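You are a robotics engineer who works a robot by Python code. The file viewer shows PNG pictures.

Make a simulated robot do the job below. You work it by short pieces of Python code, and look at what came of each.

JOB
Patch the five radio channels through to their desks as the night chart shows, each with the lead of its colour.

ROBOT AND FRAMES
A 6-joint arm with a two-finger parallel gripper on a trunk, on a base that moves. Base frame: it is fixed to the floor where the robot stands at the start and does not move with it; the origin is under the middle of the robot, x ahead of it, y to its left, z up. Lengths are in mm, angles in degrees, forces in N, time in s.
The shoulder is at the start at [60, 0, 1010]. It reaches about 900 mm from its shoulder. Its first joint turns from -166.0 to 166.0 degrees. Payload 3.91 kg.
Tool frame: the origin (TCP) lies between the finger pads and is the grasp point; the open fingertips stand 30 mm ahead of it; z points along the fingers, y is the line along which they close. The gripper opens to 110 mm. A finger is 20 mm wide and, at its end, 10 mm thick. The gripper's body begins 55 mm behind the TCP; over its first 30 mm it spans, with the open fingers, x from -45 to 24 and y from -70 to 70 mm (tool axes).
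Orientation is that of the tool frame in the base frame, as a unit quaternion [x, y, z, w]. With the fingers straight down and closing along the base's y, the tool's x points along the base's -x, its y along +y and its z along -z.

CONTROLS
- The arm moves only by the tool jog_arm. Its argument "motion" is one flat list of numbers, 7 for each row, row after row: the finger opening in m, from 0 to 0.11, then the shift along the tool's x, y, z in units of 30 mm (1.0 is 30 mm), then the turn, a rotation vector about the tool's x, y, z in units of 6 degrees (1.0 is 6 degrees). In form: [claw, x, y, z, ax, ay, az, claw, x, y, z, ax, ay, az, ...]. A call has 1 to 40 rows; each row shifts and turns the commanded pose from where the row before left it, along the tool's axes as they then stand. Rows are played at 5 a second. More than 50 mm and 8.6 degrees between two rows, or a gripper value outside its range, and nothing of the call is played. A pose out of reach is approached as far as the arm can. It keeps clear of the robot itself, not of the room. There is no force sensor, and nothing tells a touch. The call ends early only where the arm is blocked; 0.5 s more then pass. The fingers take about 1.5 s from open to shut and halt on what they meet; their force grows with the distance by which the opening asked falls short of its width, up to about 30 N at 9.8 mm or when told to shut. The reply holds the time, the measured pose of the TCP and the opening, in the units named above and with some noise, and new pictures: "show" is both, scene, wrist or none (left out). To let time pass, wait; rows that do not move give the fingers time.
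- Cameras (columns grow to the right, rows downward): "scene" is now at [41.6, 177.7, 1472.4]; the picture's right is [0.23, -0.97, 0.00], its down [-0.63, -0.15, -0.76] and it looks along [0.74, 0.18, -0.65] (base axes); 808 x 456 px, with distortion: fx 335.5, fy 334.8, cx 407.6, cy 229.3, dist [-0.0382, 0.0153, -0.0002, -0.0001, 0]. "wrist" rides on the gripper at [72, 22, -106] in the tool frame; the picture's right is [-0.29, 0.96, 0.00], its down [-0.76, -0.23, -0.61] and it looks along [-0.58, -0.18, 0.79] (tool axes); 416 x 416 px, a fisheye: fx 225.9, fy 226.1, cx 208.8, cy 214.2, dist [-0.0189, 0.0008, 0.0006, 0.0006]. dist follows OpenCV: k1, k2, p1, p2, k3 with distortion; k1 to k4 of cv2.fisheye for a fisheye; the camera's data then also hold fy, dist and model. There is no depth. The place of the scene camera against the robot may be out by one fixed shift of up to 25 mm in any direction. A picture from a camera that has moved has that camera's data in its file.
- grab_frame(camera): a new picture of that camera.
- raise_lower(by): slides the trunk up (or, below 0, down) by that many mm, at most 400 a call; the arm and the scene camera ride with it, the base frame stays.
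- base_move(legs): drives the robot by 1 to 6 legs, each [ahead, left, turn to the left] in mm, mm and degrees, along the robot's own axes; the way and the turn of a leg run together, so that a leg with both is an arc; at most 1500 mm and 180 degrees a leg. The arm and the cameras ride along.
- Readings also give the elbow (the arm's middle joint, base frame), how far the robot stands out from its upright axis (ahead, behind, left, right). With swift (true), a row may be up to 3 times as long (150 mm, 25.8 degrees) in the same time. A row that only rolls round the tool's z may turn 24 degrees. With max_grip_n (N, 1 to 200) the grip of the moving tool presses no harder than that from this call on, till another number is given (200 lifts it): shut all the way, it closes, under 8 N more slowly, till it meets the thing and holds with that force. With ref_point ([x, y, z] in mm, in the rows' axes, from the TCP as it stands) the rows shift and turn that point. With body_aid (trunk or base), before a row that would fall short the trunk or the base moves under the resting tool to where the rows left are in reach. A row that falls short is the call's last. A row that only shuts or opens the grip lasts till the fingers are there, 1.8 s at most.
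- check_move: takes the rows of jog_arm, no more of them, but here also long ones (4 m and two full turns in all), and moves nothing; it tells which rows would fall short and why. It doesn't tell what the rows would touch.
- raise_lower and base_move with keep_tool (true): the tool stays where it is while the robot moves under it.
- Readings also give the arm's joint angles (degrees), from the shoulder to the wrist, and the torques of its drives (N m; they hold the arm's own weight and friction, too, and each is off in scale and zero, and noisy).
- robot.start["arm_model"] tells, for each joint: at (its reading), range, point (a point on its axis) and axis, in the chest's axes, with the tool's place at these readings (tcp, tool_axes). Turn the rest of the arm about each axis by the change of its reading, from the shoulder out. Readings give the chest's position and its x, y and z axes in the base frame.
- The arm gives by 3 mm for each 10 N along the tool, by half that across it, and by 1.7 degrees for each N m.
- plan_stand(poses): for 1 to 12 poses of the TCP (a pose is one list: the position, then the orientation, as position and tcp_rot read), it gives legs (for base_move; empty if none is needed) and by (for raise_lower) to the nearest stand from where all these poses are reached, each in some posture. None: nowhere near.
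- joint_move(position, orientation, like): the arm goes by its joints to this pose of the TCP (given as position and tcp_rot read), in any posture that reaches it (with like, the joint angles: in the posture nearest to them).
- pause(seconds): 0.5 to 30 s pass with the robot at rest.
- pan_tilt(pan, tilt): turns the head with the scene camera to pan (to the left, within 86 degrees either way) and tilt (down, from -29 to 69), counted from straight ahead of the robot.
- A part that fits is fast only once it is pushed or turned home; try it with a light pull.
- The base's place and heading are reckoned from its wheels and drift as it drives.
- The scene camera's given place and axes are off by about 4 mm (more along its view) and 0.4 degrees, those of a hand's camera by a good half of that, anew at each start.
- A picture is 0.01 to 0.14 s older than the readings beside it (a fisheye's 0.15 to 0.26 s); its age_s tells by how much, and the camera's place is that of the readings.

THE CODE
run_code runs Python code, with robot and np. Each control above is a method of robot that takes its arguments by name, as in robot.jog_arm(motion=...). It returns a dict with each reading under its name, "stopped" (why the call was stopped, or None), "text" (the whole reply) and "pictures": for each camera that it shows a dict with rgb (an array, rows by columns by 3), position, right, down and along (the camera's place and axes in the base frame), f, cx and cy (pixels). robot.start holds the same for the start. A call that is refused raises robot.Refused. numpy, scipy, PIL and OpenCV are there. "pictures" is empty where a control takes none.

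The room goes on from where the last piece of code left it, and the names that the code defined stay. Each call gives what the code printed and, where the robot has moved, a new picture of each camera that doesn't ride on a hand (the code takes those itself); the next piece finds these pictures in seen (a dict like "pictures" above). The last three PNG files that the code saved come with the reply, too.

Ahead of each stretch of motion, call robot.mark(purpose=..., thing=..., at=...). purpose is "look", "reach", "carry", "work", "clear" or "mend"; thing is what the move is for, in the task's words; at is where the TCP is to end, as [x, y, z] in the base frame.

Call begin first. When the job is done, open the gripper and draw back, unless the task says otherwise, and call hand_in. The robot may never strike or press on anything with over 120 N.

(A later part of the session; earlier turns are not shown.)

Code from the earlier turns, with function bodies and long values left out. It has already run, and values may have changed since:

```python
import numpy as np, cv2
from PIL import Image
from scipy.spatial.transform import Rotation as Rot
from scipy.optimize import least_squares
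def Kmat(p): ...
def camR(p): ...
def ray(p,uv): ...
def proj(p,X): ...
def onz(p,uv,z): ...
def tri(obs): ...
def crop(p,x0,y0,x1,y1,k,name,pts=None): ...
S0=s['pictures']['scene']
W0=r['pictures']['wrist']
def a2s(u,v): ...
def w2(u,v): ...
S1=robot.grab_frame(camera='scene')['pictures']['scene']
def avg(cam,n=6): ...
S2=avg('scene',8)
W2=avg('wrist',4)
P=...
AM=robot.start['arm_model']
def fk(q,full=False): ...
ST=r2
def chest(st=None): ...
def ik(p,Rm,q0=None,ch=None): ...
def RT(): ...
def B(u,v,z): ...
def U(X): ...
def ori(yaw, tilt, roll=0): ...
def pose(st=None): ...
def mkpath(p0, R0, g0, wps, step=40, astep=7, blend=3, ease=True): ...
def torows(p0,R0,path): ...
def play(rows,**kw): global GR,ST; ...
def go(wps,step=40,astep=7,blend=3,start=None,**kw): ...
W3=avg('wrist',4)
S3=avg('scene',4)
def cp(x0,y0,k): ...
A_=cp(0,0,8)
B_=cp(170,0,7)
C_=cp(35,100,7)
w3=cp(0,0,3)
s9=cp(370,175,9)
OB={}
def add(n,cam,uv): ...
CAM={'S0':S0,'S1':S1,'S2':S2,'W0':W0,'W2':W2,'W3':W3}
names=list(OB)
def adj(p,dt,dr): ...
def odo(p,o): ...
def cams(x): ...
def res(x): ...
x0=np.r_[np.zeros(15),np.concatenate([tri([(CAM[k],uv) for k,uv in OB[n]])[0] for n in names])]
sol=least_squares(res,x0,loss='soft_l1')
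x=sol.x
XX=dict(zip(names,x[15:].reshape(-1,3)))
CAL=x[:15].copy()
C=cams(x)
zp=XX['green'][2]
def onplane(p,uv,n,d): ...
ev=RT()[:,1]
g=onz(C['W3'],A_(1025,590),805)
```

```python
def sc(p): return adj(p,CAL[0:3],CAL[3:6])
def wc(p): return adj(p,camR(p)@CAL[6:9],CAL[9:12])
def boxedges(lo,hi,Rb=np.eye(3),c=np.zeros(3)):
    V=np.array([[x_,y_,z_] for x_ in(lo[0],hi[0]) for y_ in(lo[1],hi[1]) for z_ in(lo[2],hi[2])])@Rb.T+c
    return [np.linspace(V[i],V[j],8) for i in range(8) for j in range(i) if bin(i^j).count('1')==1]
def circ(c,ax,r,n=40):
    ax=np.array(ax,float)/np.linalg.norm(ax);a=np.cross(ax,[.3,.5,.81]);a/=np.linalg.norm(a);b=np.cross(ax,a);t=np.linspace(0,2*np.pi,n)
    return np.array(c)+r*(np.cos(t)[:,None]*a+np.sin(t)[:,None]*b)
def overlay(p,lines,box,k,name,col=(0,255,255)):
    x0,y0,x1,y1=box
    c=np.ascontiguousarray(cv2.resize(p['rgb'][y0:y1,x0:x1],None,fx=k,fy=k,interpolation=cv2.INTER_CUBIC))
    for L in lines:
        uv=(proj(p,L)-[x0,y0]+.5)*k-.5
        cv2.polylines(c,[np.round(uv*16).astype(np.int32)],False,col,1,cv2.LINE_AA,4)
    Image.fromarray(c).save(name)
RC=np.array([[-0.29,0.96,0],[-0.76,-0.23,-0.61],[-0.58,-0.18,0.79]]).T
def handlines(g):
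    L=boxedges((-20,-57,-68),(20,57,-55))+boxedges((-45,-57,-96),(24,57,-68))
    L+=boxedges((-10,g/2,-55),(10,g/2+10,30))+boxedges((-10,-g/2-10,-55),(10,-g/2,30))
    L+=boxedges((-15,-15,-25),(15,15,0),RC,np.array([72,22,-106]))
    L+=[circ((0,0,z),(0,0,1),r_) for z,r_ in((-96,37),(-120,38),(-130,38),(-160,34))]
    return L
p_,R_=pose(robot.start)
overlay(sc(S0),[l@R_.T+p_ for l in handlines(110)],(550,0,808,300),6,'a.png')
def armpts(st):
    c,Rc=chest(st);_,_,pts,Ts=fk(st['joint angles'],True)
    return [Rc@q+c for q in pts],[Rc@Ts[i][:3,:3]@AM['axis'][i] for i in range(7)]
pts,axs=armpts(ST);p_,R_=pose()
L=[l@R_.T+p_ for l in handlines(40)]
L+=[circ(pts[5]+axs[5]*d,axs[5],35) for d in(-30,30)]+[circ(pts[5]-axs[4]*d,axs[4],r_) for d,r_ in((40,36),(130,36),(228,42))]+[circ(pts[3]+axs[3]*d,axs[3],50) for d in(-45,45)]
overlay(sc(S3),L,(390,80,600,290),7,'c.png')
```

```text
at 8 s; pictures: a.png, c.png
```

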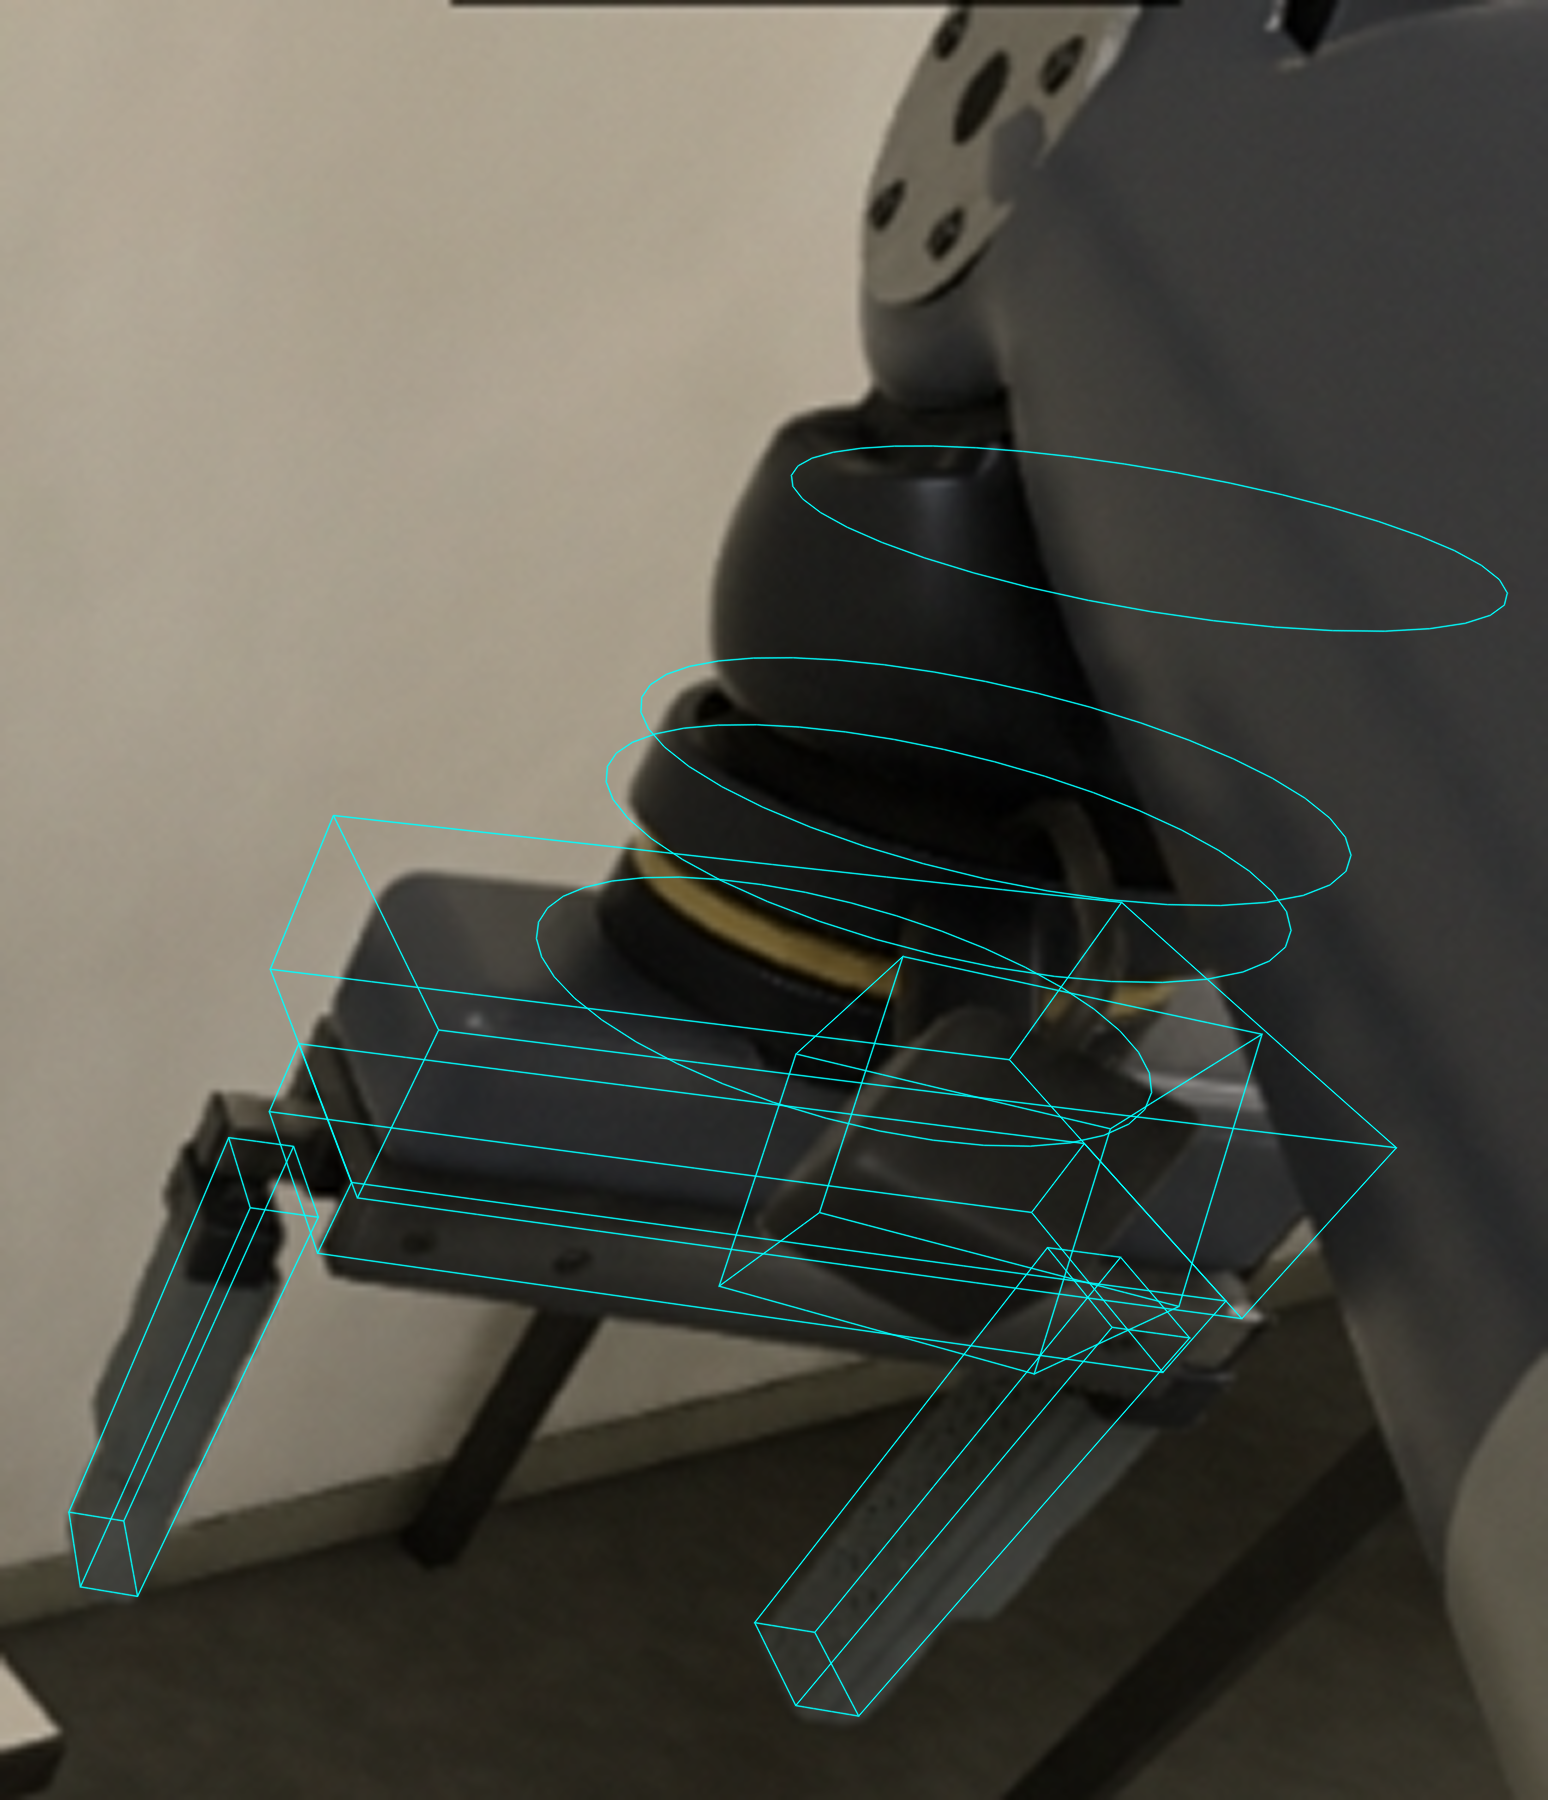

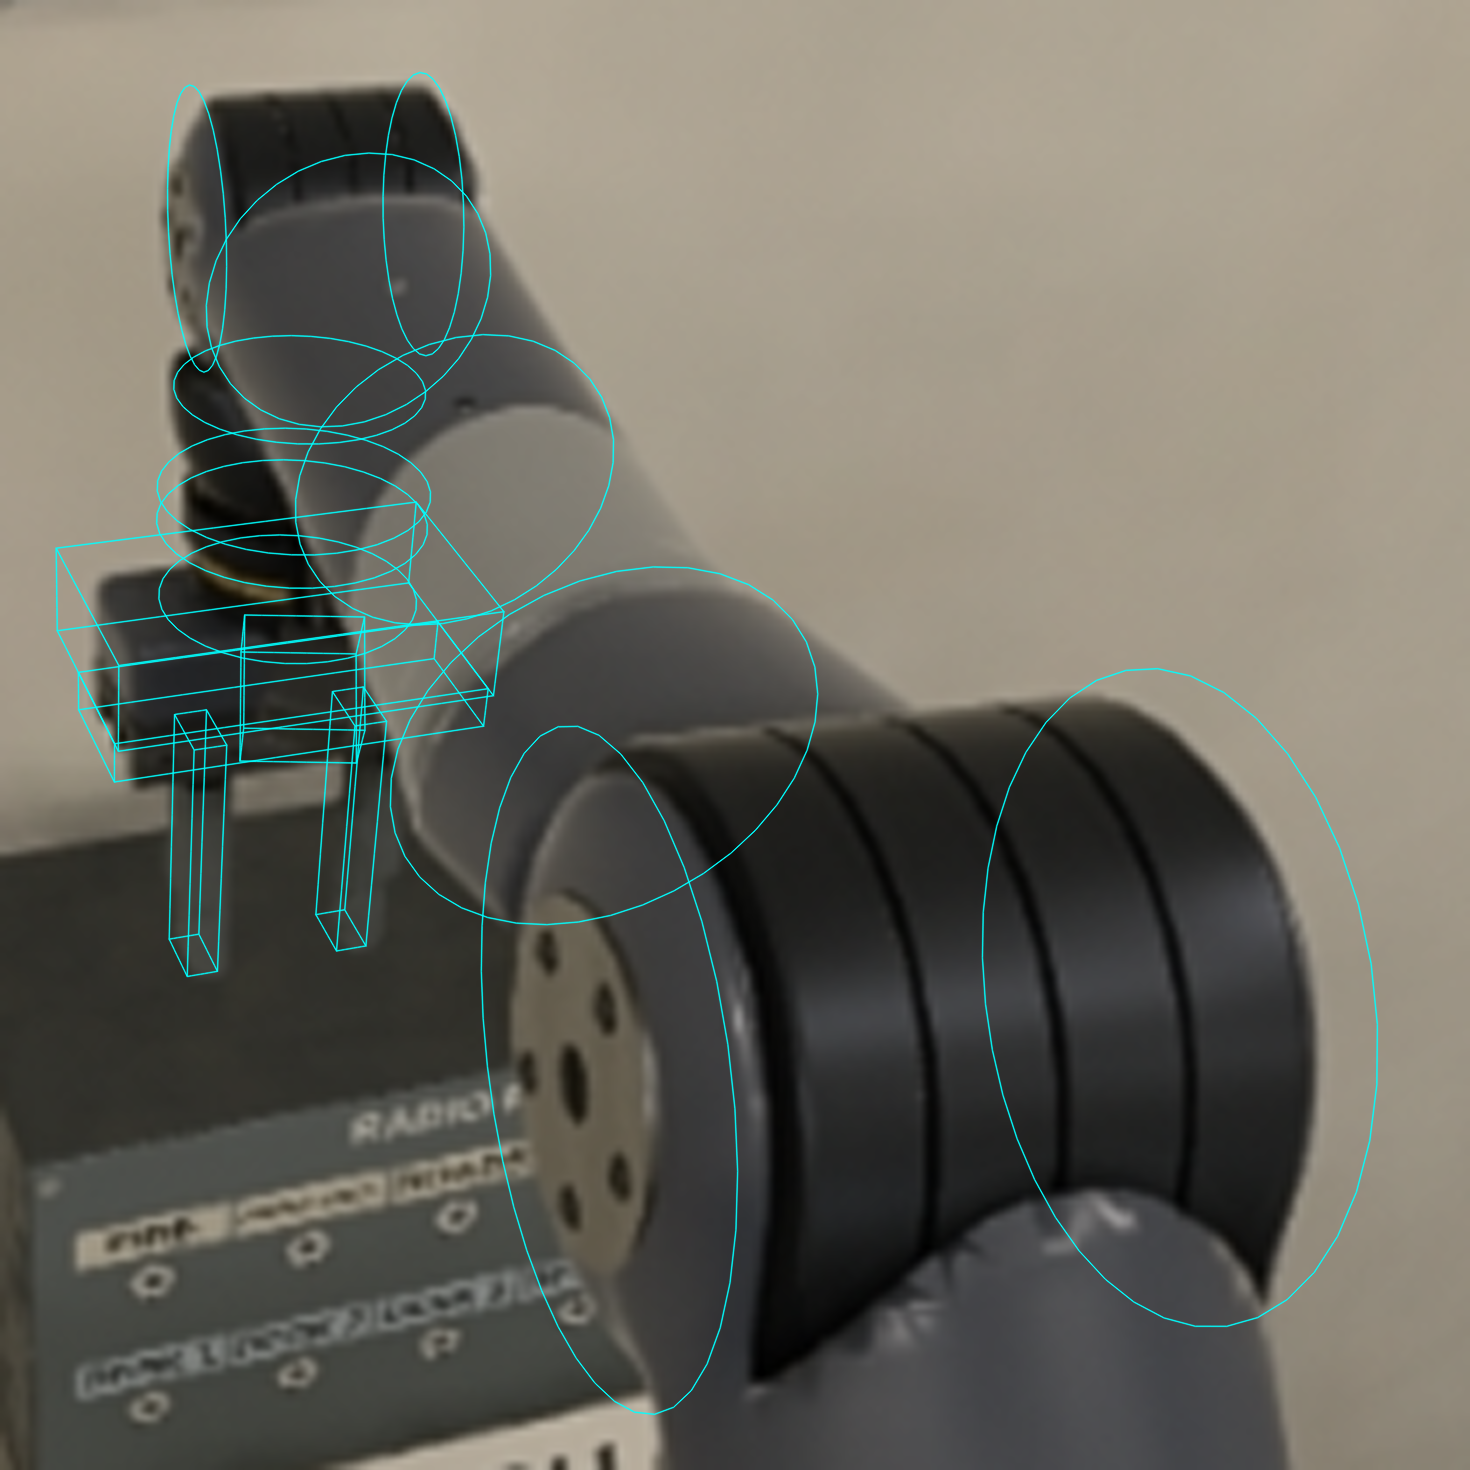

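```python
h6=cp(550,0,6);p_,R_=pose(robot.start);cs=sc(S0)
Rcam=R_.T@camR(W0);pcam=R_.T@(W0['position']-p_);print(pcam,Rcam)
obs=[(860,1158),(965,1003),(1200,1118),(1063,1278),(758,1222),(965,1338)]
def camcorn(x):
    a,b,d0,d1,ro=x;Rr=Rcam@Rot.from_euler('z',ro,degrees=True).as_matrix()
    V=np.array([[-a,-b,d0],[a,-b,d0],[a,b,d0],[-a,b,d0],[-a,-b,d1],[-a,b,d1]])
    return V@Rr.T+pcam
best=None
for ro in range(0,360,30):
  for sg in(1,-1):
    s_=least_squares(lambda x:(proj(cs,camcorn(x)@R_.T+p_)-np.array([h6(*o) for o in obs])).ravel(),[12,12*sg,-20,0,ro])
    if best is None or s_.cost<best.cost: best=s_
print(best.x,best.cost);print(camcorn(best.x))
```

```text
[  71.8   24.2 -107.2] [[-0.29 -0.76 -0.58]
 [ 0.96 -0.23 -0.18]
 [ 0.   -0.61  0.79]]
[ 10.71  10.82 -22.61  -2.54 105.33] 47.31428767976531
[[  86.76   42.63 -120.6 ]
 [  72.71   32.45 -133.16]
 [  83.12   13.8  -129.7 ]
 [  97.18   23.98 -117.14]
 [  75.1    39.06 -104.66]
 [  85.51   20.41 -101.21]]
at 8 s; pictures: none, as the robot has not moved
```

```python
CAMV=camcorn(best.x)
GEO=dict(ZT=803.,F=414.,chT=216.5,chZ=1066.,chB=67.,cv0=191.,cv1=606.,bv0=67.,bv1=480.,bz=1020.)
def sdbox(Pp,lo,hi):
    c=(np.array(lo)+hi)/2;h=(np.array(hi)-lo)/2;q=np.abs(Pp-c)-h
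    return np.linalg.norm(np.maximum(q,0),axis=1)+np.minimum(q.max(1),0)
def sdenv(Pu):
    g=GEO;o={}
    o['bay']=sdbox(Pu,(g['F'],g['bv0'],700),(600,g['bv1'],g['bz']))
    a=np.array([g['chB'],806.]);b=np.array([g['chT'],g['chZ']]);Lc=np.linalg.norm(b-a);t=(b-a)/Lc;n=np.array([t[1],-t[0]])
    d=Pu[:,[0,2]]-a
    o['chart']=sdbox(np.c_[d@t,Pu[:,1],d@n],(0,g['cv0'],-1),(Lc,g['cv1'],6))
    a2=np.array([g['chB']+181,806.]);t2=np.array([-53,193.5]);t2/=np.linalg.norm(t2);n2=np.array([t2[1],-t2[0]])
    e=np.maximum((Pu[:,[0,2]]-a2)@n2,-(d@n))
    o['gus']=np.min([np.hypot(np.maximum(e,0),np.maximum(np.abs(Pu[:,1]-(g['cv0']+vv))-3,0)) for vv in(82,332)],0)
    o['wall']=612-Pu[:,0]
    return o
def boxpts(lo,hi,st=8):
    ax=[np.linspace(l,h,max(2,int(np.ceil((h-l)/st))+1)) for l,h in zip(lo,hi)]
    G_=np.array(np.meshgrid(*ax)).reshape(3,-1).T
    return G_[((G_==np.array(lo))|(G_==np.array(hi))).any(1)]
_cam=np.array([CAMV[0]+a*(CAMV[1]-CAMV[0])+b*(CAMV[3]-CAMV[0])+c*(CAMV[4]-CAMV[0]) for a in(0,.5,1) for b in(0,.5,1) for c in(0,.5,1)])
_body=np.r_[boxpts((-45,-57,-98),(24,57,-58))]
def handpts(g):
    f=np.r_[boxpts((-10,g/2,5),(10,g/2+10,30)),boxpts((-10,g/2,-55),(10,g/2+16,5))]
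    return {'fing':(np.r_[f,f*[1,-1,1]],0),'body':(_body,0),'cam':(np.r_[_cam,np.linspace((80,24,-120),(35,10,-125),5)],2),'neck':(np.array([[0,0,z] for z in range(-110,-206,-12)]),37)}
def clear(p,Rm,g,q0=None,ch=None,tip=None):
    ch=ch or chest();q,e=ik(p,Rm,q0,ch)
    _,_,pts,Ts=fk(q,True);pts=[ch[1]@a+ch[0] for a in pts]
    parts={k:(v@Rm.T+p,r_) for k,(v,r_) in handpts(g).items()}
    parts['fore']=(np.linspace(pts[5],pts[4],20),37);parts['fore2']=(np.linspace(pts[4],pts[3],8),48);parts['upper']=(np.linspace(pts[3],pts[1],20),52)
    if tip is not None: parts['pin']=(np.array([tip])@Rm.T+p,4)
    out=[]
    for k,(Pp,r_) in parts.items():
        for n,d in sdenv(U(Pp)).items(): out.append((round(float(d.min()-r_),1),k+'/'+n))
    out.sort();return q,e,out
GZ=22.
def gp(u,v,z,yaw,tilt,roll=0):
    Rm=ori(yaw,tilt,roll);return B(u,v,z)-Rm@[0,0,GZ],Rm
for ua,va in((-294,500),(-220,470)):
    ch=(B(ua,va,1149),RT() if ua>-290 else np.eye(3));print('stand',ua,va)
    for n,a in [('greenL',(383,724,810,90,20)),('blackR',(325,248,810,-90,20)),('blackR roll',(325,248,810,-90,20,-6)),('yelR',(285,425,810,-90,20)),('yelR roll',(285,425,810,-90,20,-10)),('yelL2',(290,575,810,90,10)),('blue1',(57,834,810,180,20)),('redR',(35,81,810,-90,20)),('D1pre',(357,430,874,0,20)),('D1',(392,430,874,0,20)),('D4pre',(357,241,874,0,20)),('D6pre',(357,114,874,0,20)),('D6',(392,114,874,0,20)),('U1pre',(357,430,948,0,9)),('U1',(392,430,948,0,9)),('U6',(392,114,948,0,9))]:
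        p,Rm=gp(*a);q,e,o=clear(p,Rm,28,[0,50,0,60,0,70,0],ch);print(n,q.round(0),round(e,1),o[:3])
```

```text
stand -294 500
greenL [-46.  87.   0.  29.  22.  60. -85.] 0.0 [(0.9, 'fore/chart'), (16.8, 'fore2/chart'), (37.1, 'fore2/gus')]
blackR [-16.  77.   0.  53. -26.  48.  93.] 0.0 [(0.6, 'fore/chart'), (32.0, 'body/bay'), (40.1, 'body/gus')]
blackR roll [-17.  80.   0.  46. -25.  58.  89.] 0.0 [(5.7, 'fore/chart'), (18.9, 'body/bay'), (29.8, 'fore/bay')]
yelR [-34.  71.   0.  69. -29.  46. 115.] 0.0 [(-14.6, 'fore/chart'), (10.7, 'fore/gus'), (32.8, 'body/gus')]
yelR roll [-34.  75.   0.  59. -23.  60. 105.] 0.0 [(1.8, 'fore/chart'), (16.3, 'fore/gus'), (43.4, 'body/gus')]
yelL2 [-37.  70.   0.  67.  15.  42. -94.] 0.0 [(-6.0, 'fore/chart'), (8.5, 'fore/gus'), (13.1, 'body/gus')]
blue1 [-74.  70.   0.  70.  17.  56. 213.] 0.0 [(171.0, 'body/chart'), (185.3, 'fore/chart'), (188.6, 'cam/chart')]
redR [ 18.  63.   0.  94. -58.  16.  97.] 0.0 [(39.4, 'cam/chart'), (56.1, 'body/chart'), (71.8, 'cam/gus')]
D1pre [-26.  62.   0.  73.   3.  25.  -7.] 0.0 [(21.0, 'fore/chart'), (26.0, 'neck/chart'), (39.9, 'cam/chart')]
D1 [-26.  66.   0.  64.   3.  30.  -6.] 0.0 [(7.1, 'body/bay'), (9.9, 'fing/bay'), (30.1, 'neck/bay')]
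D4pre [ -7.  67.   0.  61.  14.  34. -34.] 0.0 [(13.7, 'cam/gus'), (16.3, 'fore/gus'), (19.2, 'fore/chart')]
D6pre [  4.  76.   0.  41.  15.  47. -43.] 0.0 [(31.2, 'fore/chart'), (42.1, 'body/bay'), (44.9, 'fing/bay')]
D6 [  2.  82.   0.  29.  13.  53. -39.] 0.0 [(7.1, 'body/bay'), (9.9, 'fing/bay'), (26.8, 'fore/chart')]
U1pre [-26.  58.   0.  63.   1.  50.  -4.] 0.0 [(17.0, 'cam/chart'), (28.7, 'body/bay'), (45.9, 'fing/bay')]
U1 [-27.  63.   0.  53.   1.  56.  -4.] 0.0 [(10.9, 'fing/bay'), (12.8, 'body/bay'), (35.3, 'neck/bay')]
U6 [  0.  86.   0.   5.   5.  82. -31.] 0.0 [(10.9, 'fing/bay'), (12.8, 'body/bay'), (35.3, 'neck/bay')]
stand -220 470
greenL [-18.  75.   0.  58.  28.  45. -91.] 0.0 [(46.8, 'fore/chart'), (47.8, 'fore2/gus'), (63.4, 'fore2/chart')]
blackR [ 17.  69.   0.  74. -34.  36. 101.] 0.0 [(23.6, 'fore/chart'), (32.0, 'body/bay'), (40.1, 'body/gus')]
blackR roll [ 16.  71.   0.  69. -31.  45.  96.] 0.0 [(18.9, 'body/bay'), (29.8, 'fore/bay'), (30.8, 'neck/bay')]
yelR [ -4.  64.   0.  88. -36.  35. 126.] 0.0 [(0.6, 'fore/chart'), (26.2, 'fore/gus'), (32.8, 'body/gus')]
yelR roll [ -4.  67.   0.  79. -26.  48. 113.] 0.0 [(23.7, 'fore/chart'), (35.3, 'fore/gus'), (43.4, 'body/gus')]
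yelL2 [ -8.  63.   0.  86.  20.  30. -99.] 0.0 [(7.6, 'fore/chart'), (13.1, 'body/gus'), (24.4, 'fore/gus')]
blue1 [ -51.   66.    0.   83.   22.   46. -146.] 0.0 [(171.0, 'body/chart'), (185.2, 'fore/chart'), (188.6, 'cam/chart')]
redR [ 58.  61.   0. 103. -95.  11. 126.] 0.0 [(39.4, 'cam/chart'), (56.1, 'body/chart'), (71.8, 'cam/gus')]
D1pre [  5.  55.   0.  92.   7.  14. -12.] 0.0 [(24.5, 'fore/chart'), (26.0, 'neck/chart'), (39.9, 'cam/chart')]
D1 [ 5. 58.  0. 84.  5. 18. -9.] 0.0 [(7.1, 'body/bay'), (9.9, 'fing/bay'), (30.1, 'neck/bay')]
D4pre [ 27.  59.   0.  80.  22.  25. -46.] 0.0 [(13.7, 'cam/gus'), (23.7, 'fore/chart'), (25.0, 'fore/gus')]
D6pre [ 39.  67.   0.  62.  21.  37. -54.] 0.0 [(42.1, 'body/bay'), (43.2, 'fore/chart'), (44.9, 'fing/bay')]
D6 [ 37.  70.   0.  54.  18.  41. -49.] 0.0 [(7.1, 'body/bay'), (9.9, 'fing/bay'), (30.1, 'neck/bay')]
U1pre [ 5. 48.  0. 83.  1. 40. -5.] 0.0 [(17.0, 'cam/chart'), (28.7, 'body/bay'), (45.9, 'fing/bay')]
U1 [ 4. 52.  0. 75.  1. 44. -5.] 0.0 [(10.9, 'fing/bay'), (12.8, 'body/bay'), (35.3, 'neck/bay')]
U6 [ 35.  67.   0.  44.   6.  62. -37.] 0.0 [(10.9, 'fing/bay'), (12.8, 'body/bay'), (35.3, 'neck/bay')]
at 8 s; pictures: none, as the robot has not moved
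```

```python
def leg(u,v,head):
    x_,y_,h=ST['robot x, y, heading'];D=B(u,v,0)[:2]-[x_,y_];c,s_=np.cos(np.radians(h)),np.sin(np.radians(h))
    D=np.array([[c,s_],[-s_,c]])@D;th=np.radians(head-h)
    M=np.eye(2) if abs(th)<1e-3 else np.array([[np.sin(th),-(1-np.cos(th))],[1-np.cos(th),np.sin(th)]])/th
    return [*map(float,np.linalg.solve(M,D)),float(head-h)]
lg=leg(-208,470,30.4);print(lg)
robot.mark(purpose='reach',thing='green lead, its plug on the left',at=list(B(385,725,1170)))
ST=robot.base_move(legs=[lg]);print(ST['text'])
ST=robot.pan_tilt(pan=-3,tilt=55)
print(U(ST['chest position']),U(ST['position']))
S4=avg('scene',4);W4=avg('wrist',4)
crop(S4,0,0,808,456,2,'a.png');crop(W4,0,0,416,416,3,'w.png')
```

```text
[94.69662135056439, -6.455544849124652, 30.099999999999998]
t: 10.3
position: [639.1, 757.9, 1170.4]
tcp_rot: [-0.499, 0.867, -0.002, -0.001]
finger_gap: 40.9
joint angles: [-24.5, 54.7, 0.0, 31.4, -0.1, 94.0, -4.7]
joint torques: [0.11, -21.61, -0.36, -7.23, 0.13, 0.15, -0.05]
elbow: [444.4, 479.1, 1385.1]
trunk travel left (down, up): [-590.0, 0.0]
robot x, y, heading: [231.6, 222.8, 30.4]
stands out: [674.0, 296.0, 318.0, 296.0]
chest position: [234.3, 223.1, 1150.3]
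chest axes: [[0.8612, 0.5083, -0.0009], [-0.5083, 0.8612, -0.0011], [0.0002, 0.0014, 1.0]]
head pan, tilt: [13.4, 40.6]
[-203.78  469.81 1150.3 ] [ 417.23  725.98 1169.3 ]
at 12 s; pictures: scene, a.png, w.png
```

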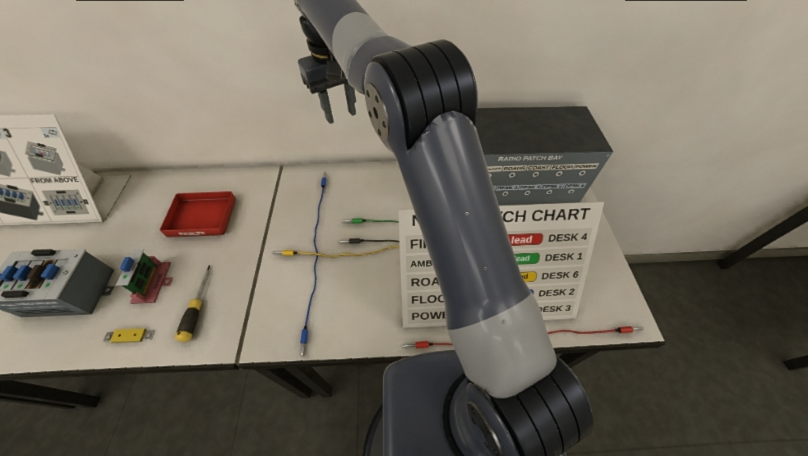

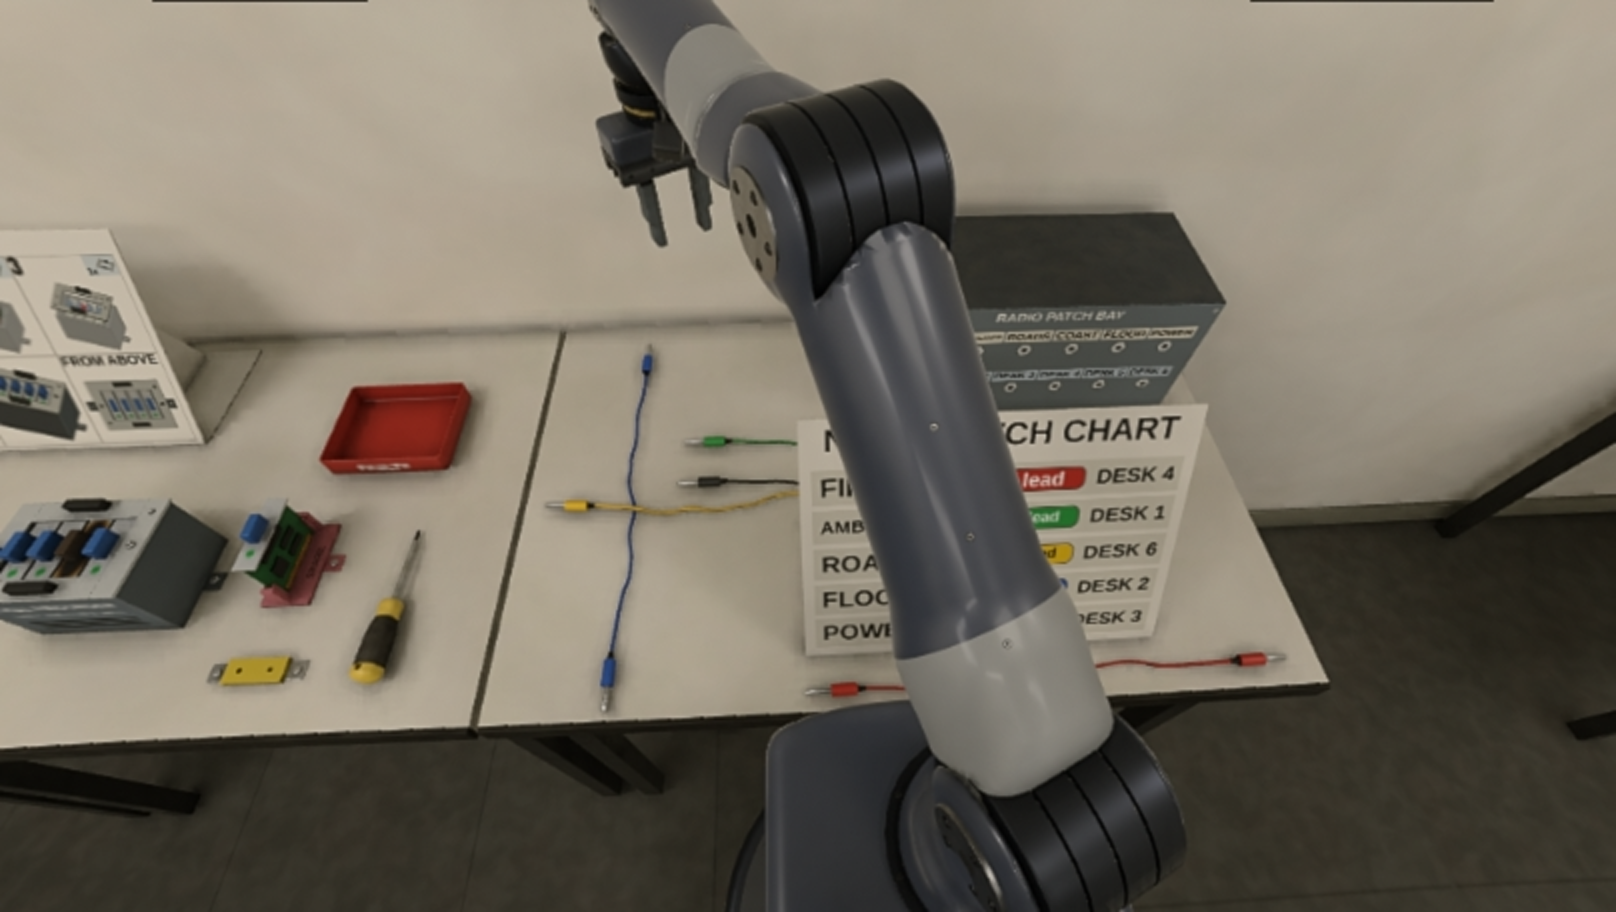

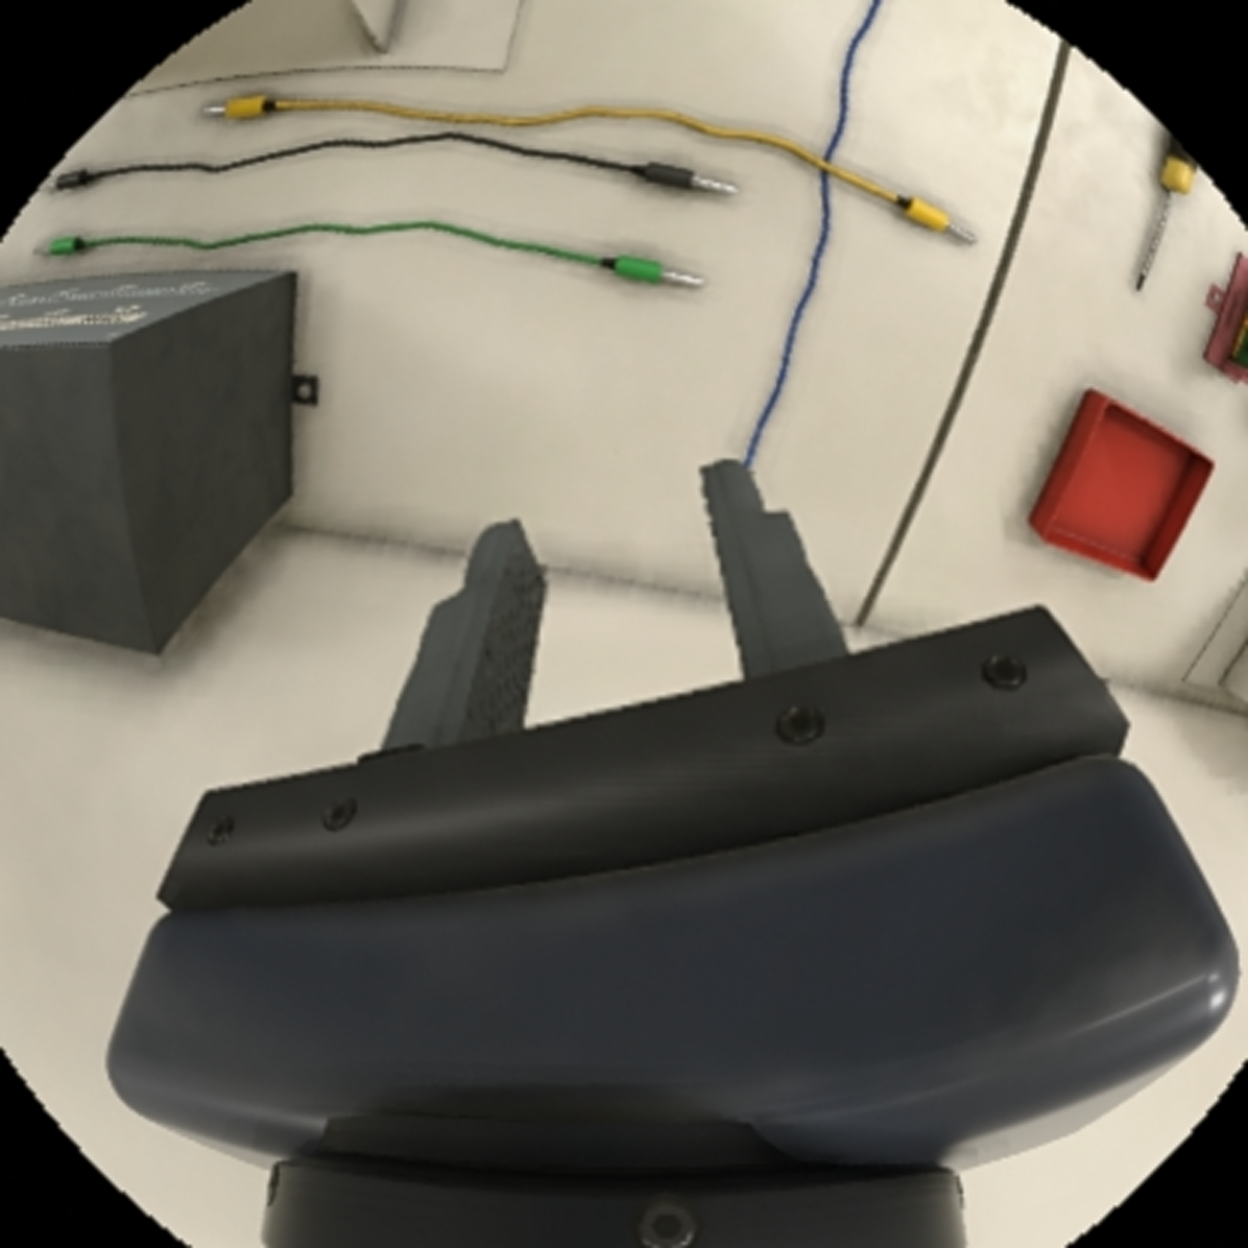

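```python
crop(S4,470,95,630,215,10,'a.png')
crop(W4,0,10,170,130,10,'b.png')
crop(W4,180,30,340,120,10,'c.png')
```

```text
at 12 s; pictures: a.png, b.png, c.png
```

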